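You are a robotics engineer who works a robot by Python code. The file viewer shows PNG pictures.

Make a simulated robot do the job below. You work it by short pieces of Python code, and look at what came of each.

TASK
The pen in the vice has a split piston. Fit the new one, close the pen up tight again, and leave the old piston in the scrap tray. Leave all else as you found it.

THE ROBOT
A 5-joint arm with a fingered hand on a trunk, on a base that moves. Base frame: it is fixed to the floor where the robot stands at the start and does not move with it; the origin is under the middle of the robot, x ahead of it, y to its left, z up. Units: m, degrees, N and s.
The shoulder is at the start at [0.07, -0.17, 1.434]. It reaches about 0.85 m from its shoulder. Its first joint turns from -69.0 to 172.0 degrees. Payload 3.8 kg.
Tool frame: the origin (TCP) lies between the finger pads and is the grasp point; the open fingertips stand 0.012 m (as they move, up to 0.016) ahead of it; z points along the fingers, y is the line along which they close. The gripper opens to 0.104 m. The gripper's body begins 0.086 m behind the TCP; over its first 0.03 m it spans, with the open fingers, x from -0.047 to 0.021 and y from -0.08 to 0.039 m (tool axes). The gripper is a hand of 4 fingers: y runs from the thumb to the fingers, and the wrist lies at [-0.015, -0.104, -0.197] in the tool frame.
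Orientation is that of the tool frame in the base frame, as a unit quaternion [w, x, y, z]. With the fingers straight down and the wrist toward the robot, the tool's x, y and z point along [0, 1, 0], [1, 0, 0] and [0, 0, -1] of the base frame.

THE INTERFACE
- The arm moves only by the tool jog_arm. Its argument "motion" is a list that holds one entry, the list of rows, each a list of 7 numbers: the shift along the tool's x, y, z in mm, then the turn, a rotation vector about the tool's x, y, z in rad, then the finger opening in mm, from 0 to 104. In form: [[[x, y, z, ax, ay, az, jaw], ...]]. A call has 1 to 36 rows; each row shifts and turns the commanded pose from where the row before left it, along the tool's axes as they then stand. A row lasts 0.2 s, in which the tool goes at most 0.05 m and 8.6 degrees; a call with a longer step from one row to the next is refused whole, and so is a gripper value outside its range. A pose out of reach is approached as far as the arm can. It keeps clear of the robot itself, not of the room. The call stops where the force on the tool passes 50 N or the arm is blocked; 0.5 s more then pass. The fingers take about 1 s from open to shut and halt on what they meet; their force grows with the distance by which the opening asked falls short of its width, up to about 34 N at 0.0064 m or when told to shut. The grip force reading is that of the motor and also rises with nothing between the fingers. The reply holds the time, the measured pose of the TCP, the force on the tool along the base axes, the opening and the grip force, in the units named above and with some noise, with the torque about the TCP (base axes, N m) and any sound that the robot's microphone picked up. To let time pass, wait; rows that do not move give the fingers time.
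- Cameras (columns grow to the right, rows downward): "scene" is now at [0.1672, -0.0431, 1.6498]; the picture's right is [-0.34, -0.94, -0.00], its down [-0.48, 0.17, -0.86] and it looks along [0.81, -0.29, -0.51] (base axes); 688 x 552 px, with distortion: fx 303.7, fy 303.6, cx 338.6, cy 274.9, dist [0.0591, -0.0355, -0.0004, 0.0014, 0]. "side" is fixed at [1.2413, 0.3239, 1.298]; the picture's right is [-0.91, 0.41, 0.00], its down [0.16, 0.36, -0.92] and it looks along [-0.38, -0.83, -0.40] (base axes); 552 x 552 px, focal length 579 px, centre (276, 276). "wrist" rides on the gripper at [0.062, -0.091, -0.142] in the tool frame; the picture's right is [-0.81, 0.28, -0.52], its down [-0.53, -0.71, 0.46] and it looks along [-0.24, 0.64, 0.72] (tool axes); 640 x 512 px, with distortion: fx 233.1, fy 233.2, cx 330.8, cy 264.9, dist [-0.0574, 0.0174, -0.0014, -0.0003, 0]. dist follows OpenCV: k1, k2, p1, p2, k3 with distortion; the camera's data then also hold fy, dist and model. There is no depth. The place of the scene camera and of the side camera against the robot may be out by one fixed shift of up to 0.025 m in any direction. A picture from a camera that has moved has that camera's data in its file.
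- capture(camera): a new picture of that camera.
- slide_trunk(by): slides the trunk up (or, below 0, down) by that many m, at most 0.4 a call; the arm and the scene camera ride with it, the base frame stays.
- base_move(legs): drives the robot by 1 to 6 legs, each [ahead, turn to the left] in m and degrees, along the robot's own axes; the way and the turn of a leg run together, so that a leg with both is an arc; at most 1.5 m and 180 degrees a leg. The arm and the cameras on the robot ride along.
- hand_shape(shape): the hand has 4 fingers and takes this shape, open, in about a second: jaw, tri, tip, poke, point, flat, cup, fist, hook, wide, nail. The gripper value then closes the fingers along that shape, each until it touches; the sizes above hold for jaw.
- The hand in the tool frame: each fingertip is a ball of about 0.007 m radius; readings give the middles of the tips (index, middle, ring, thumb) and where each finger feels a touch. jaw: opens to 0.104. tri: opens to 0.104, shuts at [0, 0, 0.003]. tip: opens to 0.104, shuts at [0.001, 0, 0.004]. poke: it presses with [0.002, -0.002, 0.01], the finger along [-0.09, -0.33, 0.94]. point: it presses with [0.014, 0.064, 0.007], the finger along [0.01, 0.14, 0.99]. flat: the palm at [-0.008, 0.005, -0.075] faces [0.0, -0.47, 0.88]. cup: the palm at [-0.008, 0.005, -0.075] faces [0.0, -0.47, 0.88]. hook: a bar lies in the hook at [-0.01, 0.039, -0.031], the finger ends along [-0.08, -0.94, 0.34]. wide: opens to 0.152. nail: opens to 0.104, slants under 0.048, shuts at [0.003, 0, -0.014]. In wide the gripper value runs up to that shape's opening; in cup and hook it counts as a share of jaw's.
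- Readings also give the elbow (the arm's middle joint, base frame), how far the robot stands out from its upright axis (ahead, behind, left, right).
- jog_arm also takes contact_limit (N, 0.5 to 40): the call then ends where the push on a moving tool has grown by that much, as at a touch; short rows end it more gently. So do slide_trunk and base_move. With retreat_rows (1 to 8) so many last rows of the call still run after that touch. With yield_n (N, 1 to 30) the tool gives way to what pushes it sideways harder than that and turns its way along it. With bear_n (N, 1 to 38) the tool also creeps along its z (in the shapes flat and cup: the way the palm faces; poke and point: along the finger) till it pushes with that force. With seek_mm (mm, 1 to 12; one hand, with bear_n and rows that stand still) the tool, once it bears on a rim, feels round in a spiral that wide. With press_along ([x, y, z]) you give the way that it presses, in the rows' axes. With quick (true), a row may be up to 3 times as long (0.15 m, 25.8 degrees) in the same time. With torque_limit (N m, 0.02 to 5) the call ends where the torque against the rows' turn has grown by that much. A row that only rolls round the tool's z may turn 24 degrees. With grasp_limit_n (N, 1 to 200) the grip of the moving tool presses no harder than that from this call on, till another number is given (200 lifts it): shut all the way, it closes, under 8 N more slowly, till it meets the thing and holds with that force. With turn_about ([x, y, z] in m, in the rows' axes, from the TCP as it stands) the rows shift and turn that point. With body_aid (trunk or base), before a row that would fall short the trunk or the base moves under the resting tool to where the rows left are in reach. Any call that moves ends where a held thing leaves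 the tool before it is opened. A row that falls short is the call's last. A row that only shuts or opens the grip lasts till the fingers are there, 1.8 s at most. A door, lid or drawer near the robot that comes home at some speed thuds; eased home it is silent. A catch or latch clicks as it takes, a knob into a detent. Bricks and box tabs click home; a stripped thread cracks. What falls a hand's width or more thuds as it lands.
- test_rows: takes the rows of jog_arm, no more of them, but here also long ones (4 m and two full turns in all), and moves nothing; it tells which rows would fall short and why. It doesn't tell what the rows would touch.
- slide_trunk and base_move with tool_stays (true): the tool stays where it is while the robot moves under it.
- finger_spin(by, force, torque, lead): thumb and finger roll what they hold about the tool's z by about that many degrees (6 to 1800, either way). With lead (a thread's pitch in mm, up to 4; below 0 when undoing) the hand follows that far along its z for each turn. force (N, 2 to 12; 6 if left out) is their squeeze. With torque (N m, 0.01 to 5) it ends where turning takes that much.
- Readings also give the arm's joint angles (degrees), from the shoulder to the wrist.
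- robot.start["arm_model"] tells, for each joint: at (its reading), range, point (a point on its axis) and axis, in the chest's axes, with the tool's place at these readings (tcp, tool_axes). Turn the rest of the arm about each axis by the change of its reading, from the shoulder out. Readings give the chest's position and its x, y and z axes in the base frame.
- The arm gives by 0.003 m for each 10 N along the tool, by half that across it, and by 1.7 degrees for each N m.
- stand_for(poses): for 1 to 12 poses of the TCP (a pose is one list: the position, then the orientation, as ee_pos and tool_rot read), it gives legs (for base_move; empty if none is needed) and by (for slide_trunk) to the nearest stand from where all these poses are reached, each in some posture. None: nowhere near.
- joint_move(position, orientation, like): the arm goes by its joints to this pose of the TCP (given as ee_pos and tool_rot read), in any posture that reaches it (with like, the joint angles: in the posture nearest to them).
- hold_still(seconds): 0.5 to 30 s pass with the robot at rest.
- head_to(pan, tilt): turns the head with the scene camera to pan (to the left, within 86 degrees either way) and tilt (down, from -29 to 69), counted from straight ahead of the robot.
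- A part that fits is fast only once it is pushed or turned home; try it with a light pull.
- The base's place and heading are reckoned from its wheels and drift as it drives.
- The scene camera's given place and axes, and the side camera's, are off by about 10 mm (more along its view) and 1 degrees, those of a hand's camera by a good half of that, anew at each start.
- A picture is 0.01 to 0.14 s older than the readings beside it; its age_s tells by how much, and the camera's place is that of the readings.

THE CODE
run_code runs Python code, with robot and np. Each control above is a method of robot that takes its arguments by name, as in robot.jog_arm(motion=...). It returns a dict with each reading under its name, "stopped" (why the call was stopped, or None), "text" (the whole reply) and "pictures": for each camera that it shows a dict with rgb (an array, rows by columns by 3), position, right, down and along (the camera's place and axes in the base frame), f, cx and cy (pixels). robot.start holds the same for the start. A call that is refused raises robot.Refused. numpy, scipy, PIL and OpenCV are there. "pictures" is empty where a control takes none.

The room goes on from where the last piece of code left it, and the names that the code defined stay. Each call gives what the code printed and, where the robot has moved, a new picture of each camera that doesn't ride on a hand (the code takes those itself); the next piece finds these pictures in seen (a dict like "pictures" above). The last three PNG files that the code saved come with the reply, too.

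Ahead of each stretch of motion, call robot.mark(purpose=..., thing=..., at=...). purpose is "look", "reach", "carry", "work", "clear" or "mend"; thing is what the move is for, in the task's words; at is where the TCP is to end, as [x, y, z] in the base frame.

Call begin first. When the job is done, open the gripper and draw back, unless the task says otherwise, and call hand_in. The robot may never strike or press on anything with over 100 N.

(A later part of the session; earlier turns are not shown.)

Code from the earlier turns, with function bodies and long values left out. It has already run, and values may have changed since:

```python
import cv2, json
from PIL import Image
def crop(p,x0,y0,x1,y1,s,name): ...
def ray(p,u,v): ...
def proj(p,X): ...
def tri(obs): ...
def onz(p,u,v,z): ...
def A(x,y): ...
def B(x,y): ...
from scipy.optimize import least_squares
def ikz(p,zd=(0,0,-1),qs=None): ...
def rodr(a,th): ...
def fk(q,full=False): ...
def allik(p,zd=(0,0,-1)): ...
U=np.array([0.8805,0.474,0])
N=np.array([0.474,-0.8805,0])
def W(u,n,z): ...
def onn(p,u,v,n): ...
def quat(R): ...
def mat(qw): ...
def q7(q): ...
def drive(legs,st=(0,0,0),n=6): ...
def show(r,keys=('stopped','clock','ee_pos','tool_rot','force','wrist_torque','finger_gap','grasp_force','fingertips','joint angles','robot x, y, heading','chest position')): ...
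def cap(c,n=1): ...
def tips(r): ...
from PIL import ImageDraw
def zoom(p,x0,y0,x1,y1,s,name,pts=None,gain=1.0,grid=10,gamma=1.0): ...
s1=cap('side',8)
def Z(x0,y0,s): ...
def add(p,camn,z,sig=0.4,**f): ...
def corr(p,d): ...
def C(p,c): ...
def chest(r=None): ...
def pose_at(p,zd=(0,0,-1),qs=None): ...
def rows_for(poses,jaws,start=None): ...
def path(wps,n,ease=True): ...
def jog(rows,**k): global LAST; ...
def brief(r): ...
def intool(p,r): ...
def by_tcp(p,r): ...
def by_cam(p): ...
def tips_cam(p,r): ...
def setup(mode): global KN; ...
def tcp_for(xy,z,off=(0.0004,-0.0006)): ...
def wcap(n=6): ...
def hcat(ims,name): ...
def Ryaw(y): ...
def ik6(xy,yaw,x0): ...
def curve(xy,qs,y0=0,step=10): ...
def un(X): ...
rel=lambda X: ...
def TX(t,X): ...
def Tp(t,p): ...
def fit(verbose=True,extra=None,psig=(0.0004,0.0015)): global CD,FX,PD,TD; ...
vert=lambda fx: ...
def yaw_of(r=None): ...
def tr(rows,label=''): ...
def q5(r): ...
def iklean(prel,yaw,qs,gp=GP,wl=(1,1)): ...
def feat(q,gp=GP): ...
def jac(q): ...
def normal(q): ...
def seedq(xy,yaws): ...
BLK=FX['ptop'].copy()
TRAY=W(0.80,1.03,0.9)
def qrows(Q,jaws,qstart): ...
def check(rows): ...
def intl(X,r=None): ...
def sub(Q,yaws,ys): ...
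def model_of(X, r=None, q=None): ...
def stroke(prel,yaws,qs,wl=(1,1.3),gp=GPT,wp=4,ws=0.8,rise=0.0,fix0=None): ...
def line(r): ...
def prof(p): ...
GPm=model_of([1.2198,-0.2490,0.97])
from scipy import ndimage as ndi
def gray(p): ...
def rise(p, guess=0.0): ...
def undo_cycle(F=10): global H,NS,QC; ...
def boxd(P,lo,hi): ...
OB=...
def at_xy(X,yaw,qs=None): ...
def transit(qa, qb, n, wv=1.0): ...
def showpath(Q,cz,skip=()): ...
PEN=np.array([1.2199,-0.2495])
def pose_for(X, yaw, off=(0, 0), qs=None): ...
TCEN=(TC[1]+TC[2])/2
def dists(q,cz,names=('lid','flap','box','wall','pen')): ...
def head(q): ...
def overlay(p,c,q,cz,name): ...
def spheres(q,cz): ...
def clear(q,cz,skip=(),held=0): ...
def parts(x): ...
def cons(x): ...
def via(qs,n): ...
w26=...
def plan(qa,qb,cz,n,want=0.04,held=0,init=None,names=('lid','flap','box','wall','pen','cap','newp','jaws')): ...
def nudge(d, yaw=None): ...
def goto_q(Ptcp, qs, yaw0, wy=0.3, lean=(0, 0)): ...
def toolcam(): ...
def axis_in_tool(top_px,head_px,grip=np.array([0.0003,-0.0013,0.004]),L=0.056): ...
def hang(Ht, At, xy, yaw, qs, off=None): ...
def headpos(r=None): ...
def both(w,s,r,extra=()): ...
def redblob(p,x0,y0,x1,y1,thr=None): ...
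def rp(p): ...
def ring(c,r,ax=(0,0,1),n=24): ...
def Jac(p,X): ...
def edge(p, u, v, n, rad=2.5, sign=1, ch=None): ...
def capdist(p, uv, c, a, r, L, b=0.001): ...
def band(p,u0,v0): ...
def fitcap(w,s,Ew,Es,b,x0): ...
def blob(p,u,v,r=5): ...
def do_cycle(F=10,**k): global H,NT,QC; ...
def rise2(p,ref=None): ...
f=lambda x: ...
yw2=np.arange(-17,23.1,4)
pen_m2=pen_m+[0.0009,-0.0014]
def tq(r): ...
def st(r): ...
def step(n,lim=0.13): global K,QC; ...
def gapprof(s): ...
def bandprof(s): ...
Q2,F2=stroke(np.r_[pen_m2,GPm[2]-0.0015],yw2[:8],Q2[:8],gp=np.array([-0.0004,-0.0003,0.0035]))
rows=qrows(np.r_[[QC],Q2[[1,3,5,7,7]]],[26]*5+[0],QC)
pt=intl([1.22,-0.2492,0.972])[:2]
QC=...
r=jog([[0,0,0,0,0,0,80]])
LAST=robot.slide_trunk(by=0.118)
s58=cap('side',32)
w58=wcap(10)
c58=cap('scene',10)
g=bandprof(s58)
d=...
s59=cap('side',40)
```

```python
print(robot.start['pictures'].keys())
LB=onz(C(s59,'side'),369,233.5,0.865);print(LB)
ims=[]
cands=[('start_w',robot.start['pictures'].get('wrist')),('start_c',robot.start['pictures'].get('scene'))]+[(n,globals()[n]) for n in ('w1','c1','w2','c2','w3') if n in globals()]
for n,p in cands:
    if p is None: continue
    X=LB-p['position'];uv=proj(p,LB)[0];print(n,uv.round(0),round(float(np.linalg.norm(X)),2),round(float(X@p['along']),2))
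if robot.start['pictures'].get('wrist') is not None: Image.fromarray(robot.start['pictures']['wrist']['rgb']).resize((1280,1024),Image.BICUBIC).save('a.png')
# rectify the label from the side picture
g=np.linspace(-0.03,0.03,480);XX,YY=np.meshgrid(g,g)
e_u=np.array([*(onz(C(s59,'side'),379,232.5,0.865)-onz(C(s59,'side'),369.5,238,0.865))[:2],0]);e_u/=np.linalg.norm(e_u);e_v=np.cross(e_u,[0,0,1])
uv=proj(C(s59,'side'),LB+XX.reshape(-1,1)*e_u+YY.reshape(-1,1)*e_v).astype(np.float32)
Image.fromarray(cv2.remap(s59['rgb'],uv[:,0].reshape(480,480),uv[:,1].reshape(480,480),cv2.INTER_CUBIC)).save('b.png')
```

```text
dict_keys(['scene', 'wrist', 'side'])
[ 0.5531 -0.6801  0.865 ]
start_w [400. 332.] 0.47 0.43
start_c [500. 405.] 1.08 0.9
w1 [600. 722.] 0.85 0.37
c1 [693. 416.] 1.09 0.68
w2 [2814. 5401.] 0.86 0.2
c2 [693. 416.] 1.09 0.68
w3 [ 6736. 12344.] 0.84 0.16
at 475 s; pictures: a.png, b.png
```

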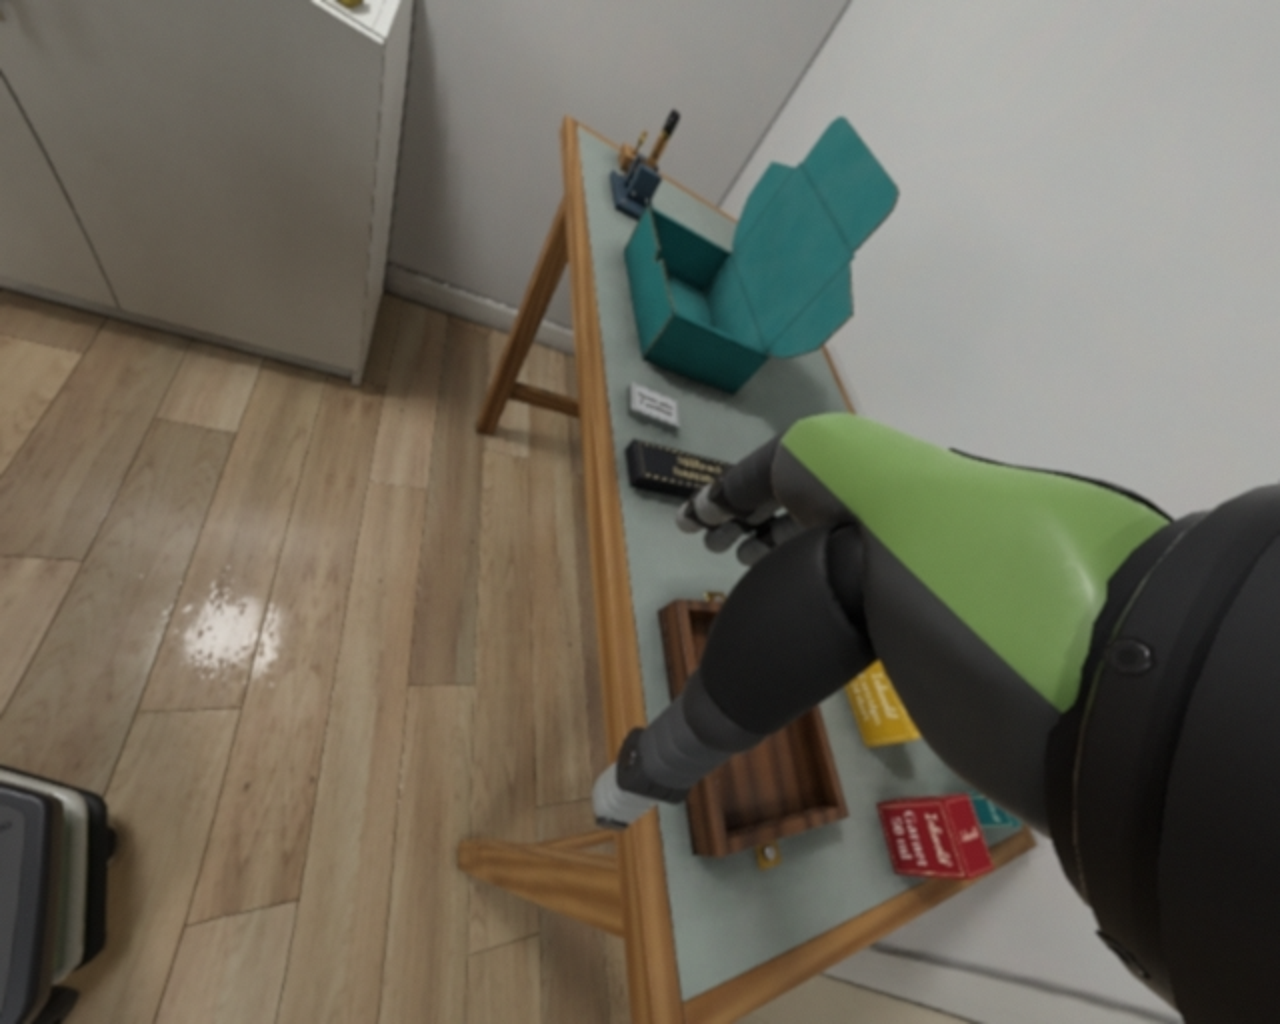

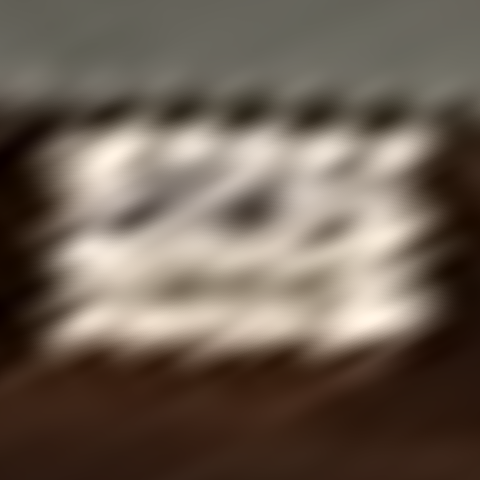

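```python
Image.fromarray(w26['rgb']).resize((1280,1024),Image.BICUBIC).save('a.png')
zoom(s59,15,285,135,370,10,'b.png',grid=0,gamma=0.7)
zoom(s59,355,222,385,244,36,'c.png',grid=0,gamma=1.5)
print(TRAY,TCEN)
```

```text
[ 1.1926 -0.5277  0.9   ] [ 1.1623 -0.5211  0.8612]
at 475 s; pictures: a.png, b.png, c.png
```

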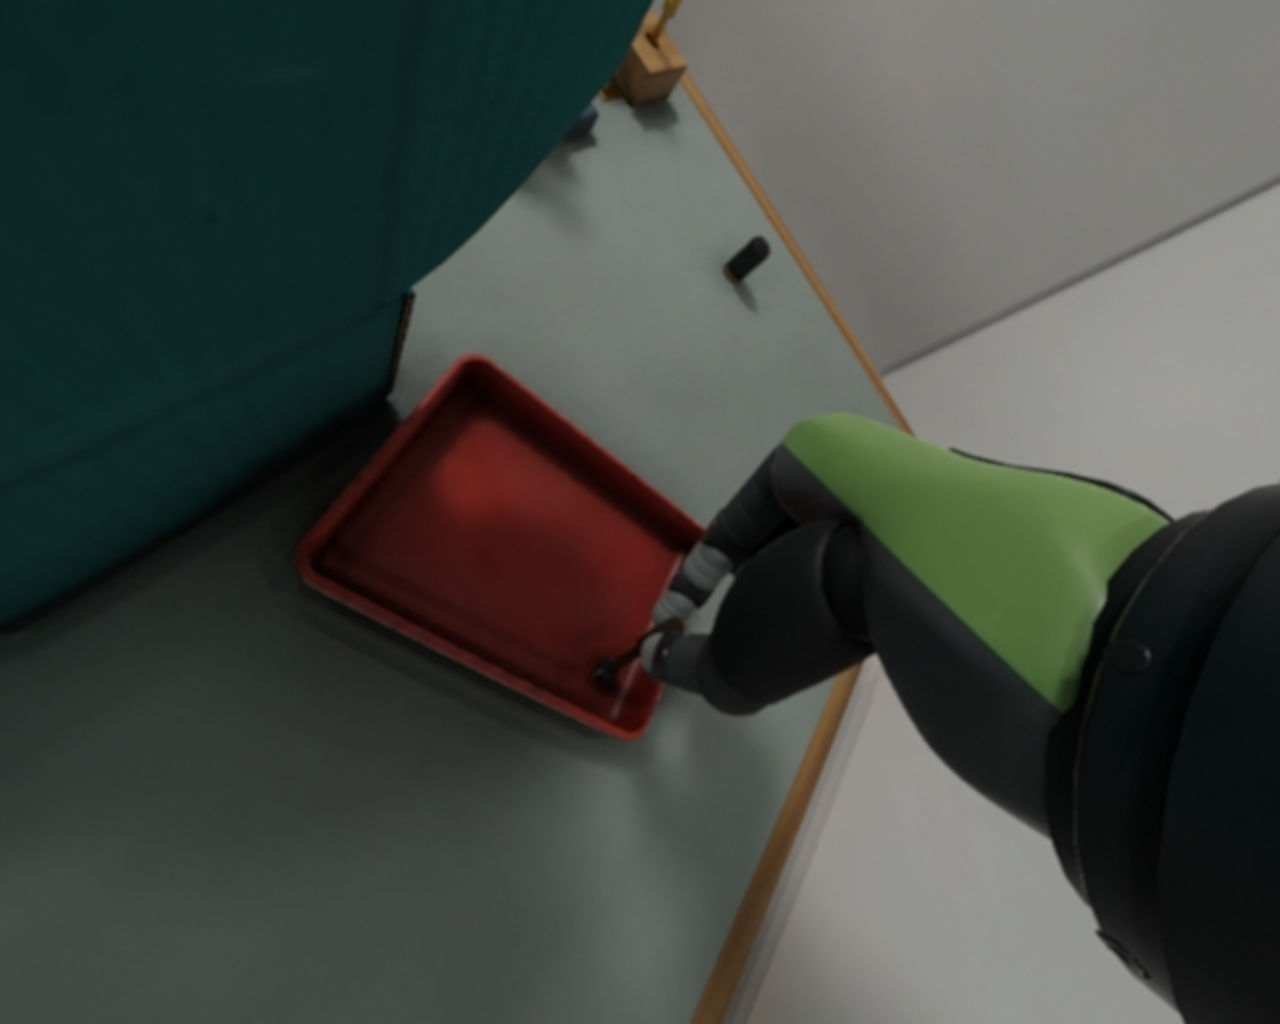

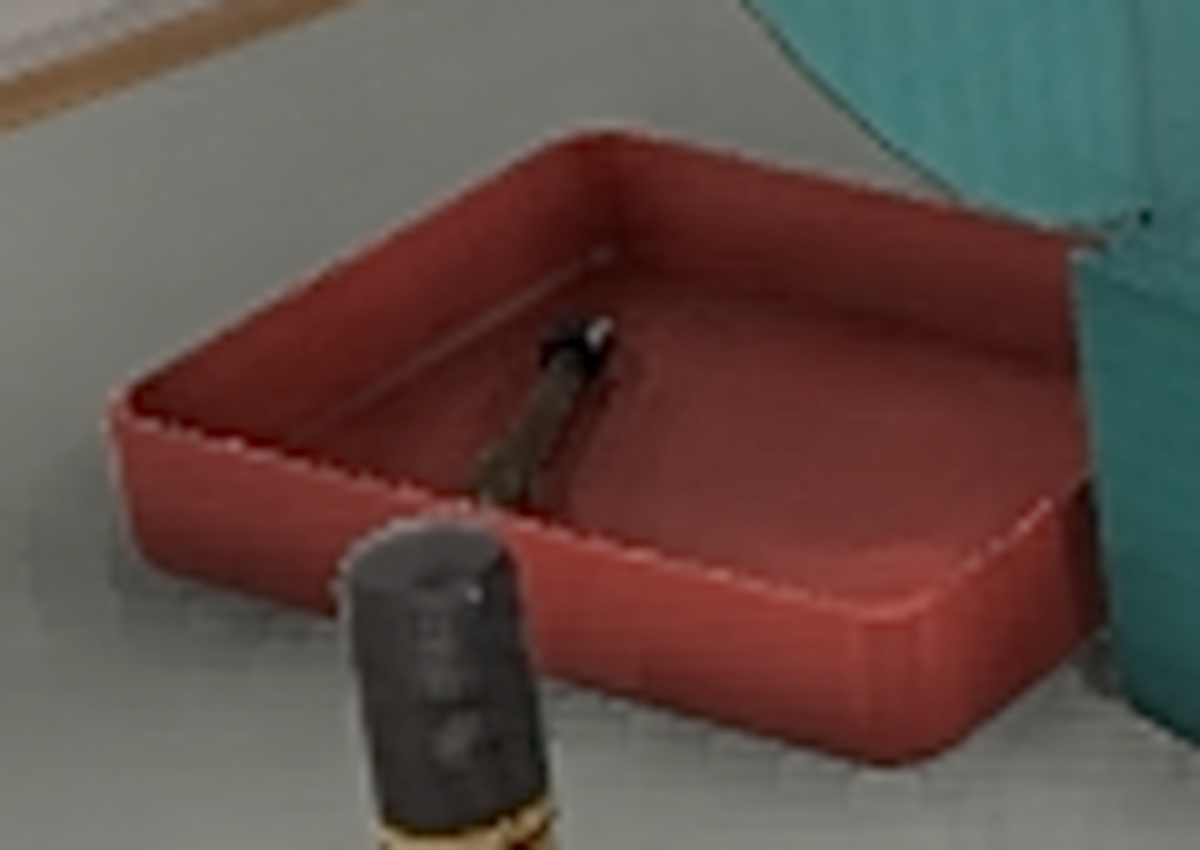

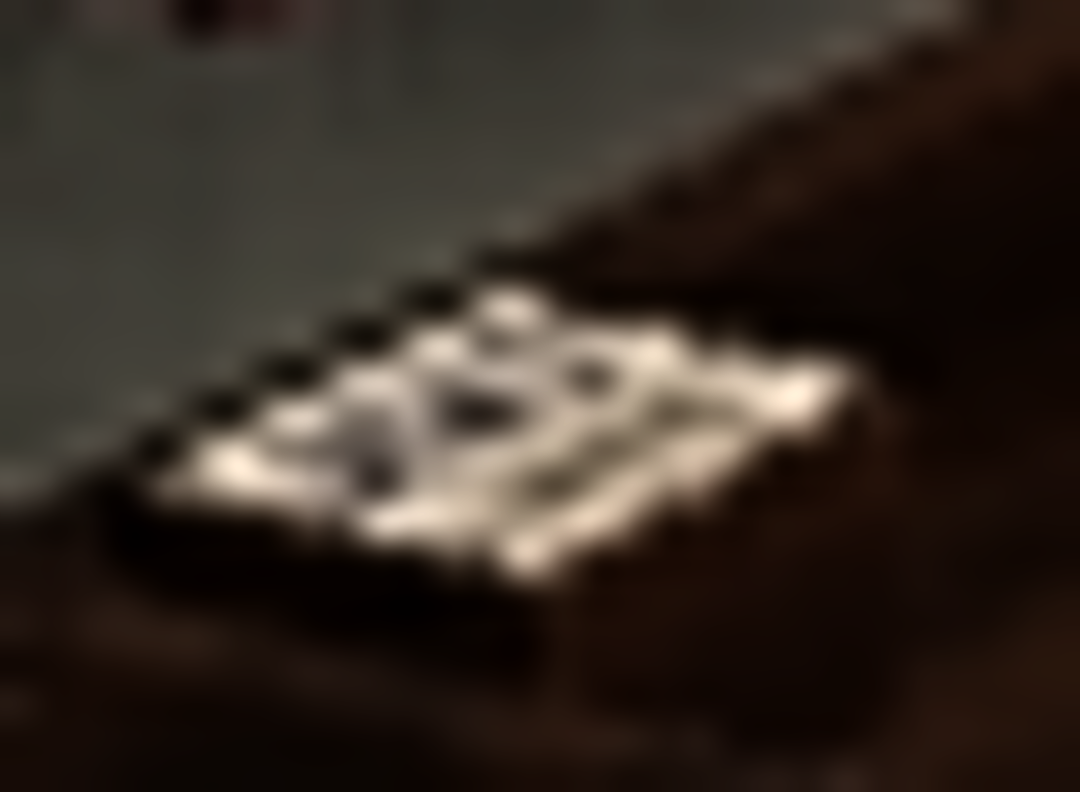

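```python
S0=np.mean([cap('side',20)['rgb'].astype(float) for i in range(3)],0)
np.set_printoptions(linewidth=200)
print(np.arange(357,382));print(S0[227:241,357:382].mean(2).round().astype(int))
Image.fromarray(S0[226:242,356:383].round().astype(np.uint8)).resize((27*40,16*40),Image.NEAREST).save('a.png')
from PIL import ImageFont
import glob
print(glob.glob('/usr/share/fonts/**/*.ttf',recursive=True)[:30])
try:
    import matplotlib;print(matplotlib.get_data_path())
except Exception as e: print(e)
cs=[onz(C(s59,'side'),*uv,0.87) for uv in ((359.3,235.3),(369.3,229.8),(378.8,232.3),(369.3,238))];print(np.round(cs,3),[round(float(np.linalg.norm(cs[i]-cs[i-1])),3) for i in range(4)])
```

```text
[357 358 359 360 361 362 363 364 365 366 367 368 369 370 371 372 373 374 375 376 377 378 379 380 381]
[[ 91  92  92  91  95  98  98  98  99  99 100 101 103 105  95  76  42  45  45  58  48  34  31  28  29]
 [ 93  95  94  93  97 101 101 101 103 105 108 104 111  76  42  46  47  48  48  34  30  30  28  26  25]
 [ 97  99  97  96  99 102 102 101 106 106 106  68  50  33  36  42  38  39  29  29  29  28  25  22  23]
 [ 97  99  98  98 103 105 107 103 103  63  57 172 203  98  46  40  41  17  22  18  21  23  24  22  22]
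 [ 99 100 100 100 105 106 107  65  54 168 213 135 158 173 195 201 202  97  95  41  44  28  17  18  22]
 [ 99 102 102 101 101  64  56 169 213 184 161 187 195 170 116 196 199 197 211 201 214 135  40  16  23]
 [ 99 106 104  71  55 168 217 165 155 184 102  68 134 195 191 181 125 146 167 212 186  64  60  35  27]
 [107  81  38 143 217 167 147 125 120 164 165 191 195 188 135 143 185 209 172  68  57  38  46  31  28]
 [ 42  34 109 151 204 214 196 158  88 174 192 188 147 110 164 205 166 147  58  33  35  41  47  39  37]
 [ 32   6  20  30  43  57 109 112 212 223 209 185 177 199 216 147  57  53  35  43  43  40  38  41  40]
 [ 39  12  10  13  14  14  25  23  47  53 103 103 207 148  66  48  35  37  36  40  35  32  33  38  33]
 [ 47  44  24  15  15  15  12  11   9   7  19  21  51  61  37  38  40  40  37  35  31  30  30  36  34]
 [ 56  62  59  58  45  36  22  13  14  11  16  19  17  42  40  40  38  34  31  31  29  27  29  32  35]
 [ 39  43  48  50  44  45  52  48  41  30  24  19  18  41  35  36  34  30  29  29  28  25  29  42  46]]
[]
No module named 'matplotlib'
[[ 0.587 -0.667  0.87 ]
 [ 0.547 -0.688  0.87 ]
 [ 0.537 -0.667  0.87 ]
 [ 0.576 -0.644  0.87 ]] [0.025, 0.045, 0.024, 0.045]
at 475 s; pictures: a.png
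```

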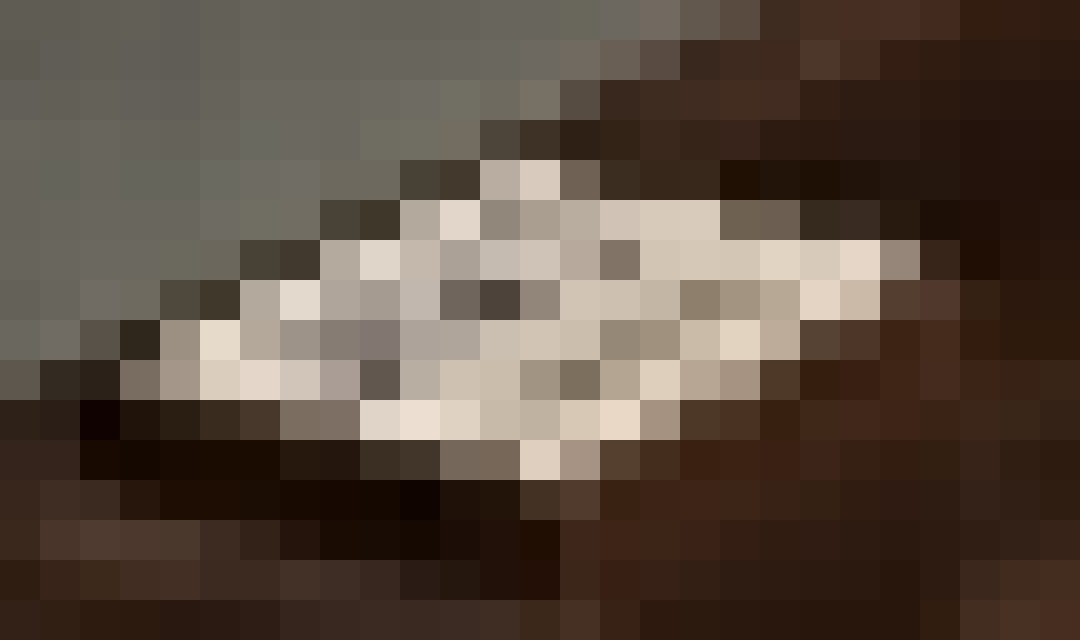

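```python
import time as _t
Y=S0[227:241,357:382]@np.array([.299,.587,.114])
SS=6
gx,gy=np.meshgrid(357+(np.arange(25*SS)+.5)/SS-.5,227+(np.arange(14*SS)+.5)/SS-.5)
def st_of(x):
    M=np.linalg.inv(np.array([[x[2],x[4]],[x[3],x[5]]]));dx,dy=gx-x[0],gy-x[1]
    return M[0,0]*dx+M[0,1]*dy,M[1,0]*dx+M[1,1]*dy
def down(I,k=0.5):
    I=I.reshape(14,SS,25,SS).mean((1,3));return I+k*(I-ndi.gaussian_filter(I,1.0))
sig=lambda t:1/(1+np.exp(-np.clip(t,-40,40)))
def lab(x):
    s_,t_=st_of(x);return sig(s_*90)*sig((1-s_)*90)*sig(t_*70)*sig((1-t_)*70)
x0=np.array([359.0,235.3,10.3,-5.7,9.8,2.7])
s_,t_=st_of(x0);sc_,tc_=s_[SS//2::SS,SS//2::SS],t_[SS//2::SS,SS//2::SS]
near=(sc_>-.15)&(sc_<1.15)&(tc_>-.15)&(tc_<1.15);text=(sc_>.08)&(sc_<.92)&(tc_>.12)&(tc_<.9)
s=least_squares(lambda x:(down(x[7]+(x[6]-x[7])*lab(x),x[8])-Y)[near&~text],np.r_[x0,195,40,0.4]);XL=s.x;print(XL.round(2),s.fun.std().round(1))
s_,t_=st_of(XL);base=down(XL[7]+(XL[6]-XL[7])*lab(XL),XL[8]);D=base-Y
sc_,tc_=s_[SS//2::SS,SS//2::SS],t_[SS//2::SS,SS//2::SS];M1=(sc_>.03)&(sc_<.97)&(tc_>.04)&(tc_<.6);print(M1.sum())
font=ImageFont.load_default(60)
def glyphs(w,sw):
    I=Image.new('L',(500,120));ImageDraw.Draw(I).text((10,10),w,font=font,fill=255,stroke_width=sw);a=np.array(I.crop(I.getbbox()))/255.;return np.pad(a,2)
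d1=D[M1]
def score(w):
    best=(1e9,)
    for sw in (1,):
        g=glyphs(w,sw)
        for wd in np.arange(0.55,0.93,0.04):
            for cs_ in (0.48,0.5,0.52):
                for ht in (0.26,0.34,0.42):
                    for ct in (0.3,0.35,0.4):
                        u=((s_-cs_)/wd+.5)*(g.shape[1]-4)+1.5;v=((t_-ct)/ht+.5)*(g.shape[0]-4)+1.5
                        m=cv2.resize(cv2.remap(g.astype(np.float32),u.astype(np.float32),v.astype(np.float32),cv2.INTER_LINEAR),(25,14),interpolation=cv2.INTER_AREA)
                        m=(m+XL[8]*(m-cv2.GaussianBlur(m,(0,0),1.0)))[M1];a=m@d1/(m@m);e=np.sqrt(np.mean((d1-a*m)**2))
                        if e<best[0]: best=(round(float(e),1),w,round(wd,2),cs_,ht,ct,round(float(a)))
    return best
print(np.sqrt((d1**2).mean()).round(1),d1.std().round(1))
for w in ('SCRAP','Scrap','scrap','Scrap tray','WASTE','READY','DONE','Ready','Done','OUT'): print(score(w))
rs=np.random.default_rng(0);t0=_t.time()
for nm,gen in (('5 letters',lambda:''.join(rs.choice(list('ABCDEFGHIKLMNOPRSTUVWY'),5))),('3 digits',lambda:str(rs.integers(100,999))),('4 digits',lambda:str(rs.integers(1000,9999))),('No.',lambda:'No. '+str(rs.integers(10,999)))):
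    R_=sorted(score(gen()) for i in range(100));print(nm,[R_[i][0] for i in (0,5,25,50,75)],R_[:4],round(_t.time()-t0))
```

```text
[358.38 234.81   9.78  -5.35  11.02   2.74 193.29  35.84   0.24] 20.7
45
41.2 36.7
(26.7, 'SCRAP', np.float64(0.75), 0.52, 0.34, 0.3, 101)
(27.7, 'Scrap', np.float64(0.75), 0.48, 0.42, 0.35, 94)
(26.3, 'scrap', np.float64(0.71), 0.52, 0.42, 0.35, 90)
(29.0, 'Scrap tray', np.float64(0.79), 0.52, 0.42, 0.35, 95)
(24.8, 'WASTE', np.float64(0.71), 0.52, 0.34, 0.3, 114)
(26.6, 'READY', np.float64(0.71), 0.52, 0.34, 0.35, 106)
(27.6, 'DONE', np.float64(0.71), 0.48, 0.34, 0.35, 98)
(28.3, 'Ready', np.float64(0.67), 0.52, 0.42, 0.3, 96)
(27.9, 'Done', np.float64(0.71), 0.52, 0.34, 0.3, 98)
(28.3, 'OUT', np.float64(0.79), 0.5, 0.34, 0.3, 103)
5 letters [23.4, 24.4, 25.8, 26.7, 27.9] [(23.4, 'BLUOB', np.float64(0.71), 0.52, 0.34, 0.3, 111), (23.7, 'ITGFT', np.float64(0.75), 0.48, 0.34, 0.35, 122), (23.9, 'BCBEV', np.float64(0.71), 0.52, 0.34, 0.3, 110), (24.1, 'UPMFG', np.float64(0.71), 0.48, 0.26, 0.35, 125)] 11
3 digits [22.6, 23.5, 25.7, 26.6, 28.0] [(22.6, '931', np.float64(0.67), 0.48, 0.34, 0.3, 112), (22.9, '742', np.float64(0.79), 0.52, 0.34, 0.35, 103), (23.0, '321', np.float64(0.67), 0.5, 0.34, 0.3, 118), (23.1, '921', np.float64(0.67), 0.5, 0.34, 0.3, 111)] 22
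4 digits [24.2, 25.3, 26.1, 27.3, 28.0] [(24.2, '4547', np.float64(0.75), 0.48, 0.34, 0.35, 111), (24.3, '2051', np.float64(0.67), 0.5, 0.34, 0.3, 115), (24.8, '3862', np.float64(0.79), 0.5, 0.34, 0.3, 94), (25.1, '2740', np.float64(0.67), 0.48, 0.34, 0.35, 113)] 33
No. [23.6, 24.0, 25.4, 26.8, 28.6] [(23.6, 'No. 413', np.float64(0.67), 0.5, 0.34, 0.3, 129), (23.6, 'No. 912', np.float64(0.67), 0.5, 0.34, 0.3, 128), (23.9, 'No. 823', np.float64(0.67), 0.5, 0.34, 0.3, 124), (23.9, 'No. 823', np.float64(0.67), 0.5, 0.34, 0.3, 124)] 45
at 475 s; pictures: none, as the robot has not moved
```

```python
print({k:v for k,v in robot.start.items() if k not in('pictures','arm_model','text')})
print('pen',un([*PEN,0.9]),'block',un(BLK),'red',un(TCEN),'label',un(LB))
print({k:[np.round(x,3).tolist() for x in v] for k,v in OB.items()})
print(U,N)
print({k:LAST[k] for k in ('robot x, y, heading','stands out','chest position','head pan, tilt','elbow')},c58['position'],c58['along'])
```

```text
{'stopped': None, 'clock': 0.0, 'ee_pos': [0.4205, -0.4637, 1.0282], 'tool_rot': [0.0, 0.707, 0.707, 0.0], 'force': [0.6, -0.7, 0.7], 'wrist_torque': [0.01, 0.02, 0.03], 'finger_gap': 0.1037, 'grasp_force': 0.0, 'shape': 'jaw', 'fingertips': [[0.0061, 0.0581, 0.0031], [-0.0111, 0.0593, 0.0043], [-0.0286, 0.0594, 0.0004], [-0.0002, -0.0591, 0.0024]], 'joint angles': [-53.0, 102.9, 0.0, 100.5, 0.0, -10.5, 102.9], 'elbow': [0.1473, -0.5044, 1.4551], 'trunk travel left (down, up)': [-0.886, 0.054], 'robot x, y, heading': [-0.0007, -0.0024, -0.0], 'stands out': [0.496, 0.272, 0.309, 0.565], 'chest position': [-0.0012, -0.0014, 1.4327], 'chest axes': [[1.0, 0.0, 0.0], [0.0, 1.0, 0.0003], [0.0, -0.0003, 1.0]], 'head pan, tilt': [-20.0, 30.7]}
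pen [0.9559 0.7979 0.9   ] block [1.0883 0.8091 0.9044] red [0.7765 1.0098 0.8612] label [0.1646 0.861  0.865 ]
{'pen': [[0.947, 0.789, 0.839], [0.965, 0.807, 0.98]], 'jaws': [[0.926, 0.776, 0.842], [0.986, 0.82, 0.91]], 'block': [[1.064, 0.785, 0.842], [1.112, 0.833, 0.868]], 'newp': [[1.083, 0.804, 0.842], [1.093, 0.814, 0.906]], 'box': [[0.558, 0.763, 0.842], [0.788, 0.913, 0.918]], 'lid': [[0.57, 0.905, 0.839], [0.778, 0.92, 1.128]], 'flap': [[0.77, 0.9, 0.915], [0.843, 0.925, 1.05]], 'wall': [[-1.0, 1.24, 0.0], [3, 2, 3]], 'plate': [[0.9, 0.761, 0.842], [1.012, 0.835, 0.857]], 'cap': [[1.038, 0.952, 0.839], [1.056, 0.97, 0.875]]}
[0.8805 0.474  0.    ] [ 0.474  -0.8805  0.    ]
{'robot x, y, heading': [0.8191, 0.0945, -0.3], 'stands out': [0.471, 0.272, 0.309, 0.535], 'chest position': [0.8186, 0.0944, 1.4784], 'head pan, tilt': [-17.9, 55.0], 'elbow': [1.064, -0.3597, 1.5454]} [0.9593 0.0649 1.647 ] [ 0.5451 -0.1758 -0.8197]
at 475 s; pictures: none, as the robot has not moved
```

Request:
hand_in()

```text
Handed in.
```

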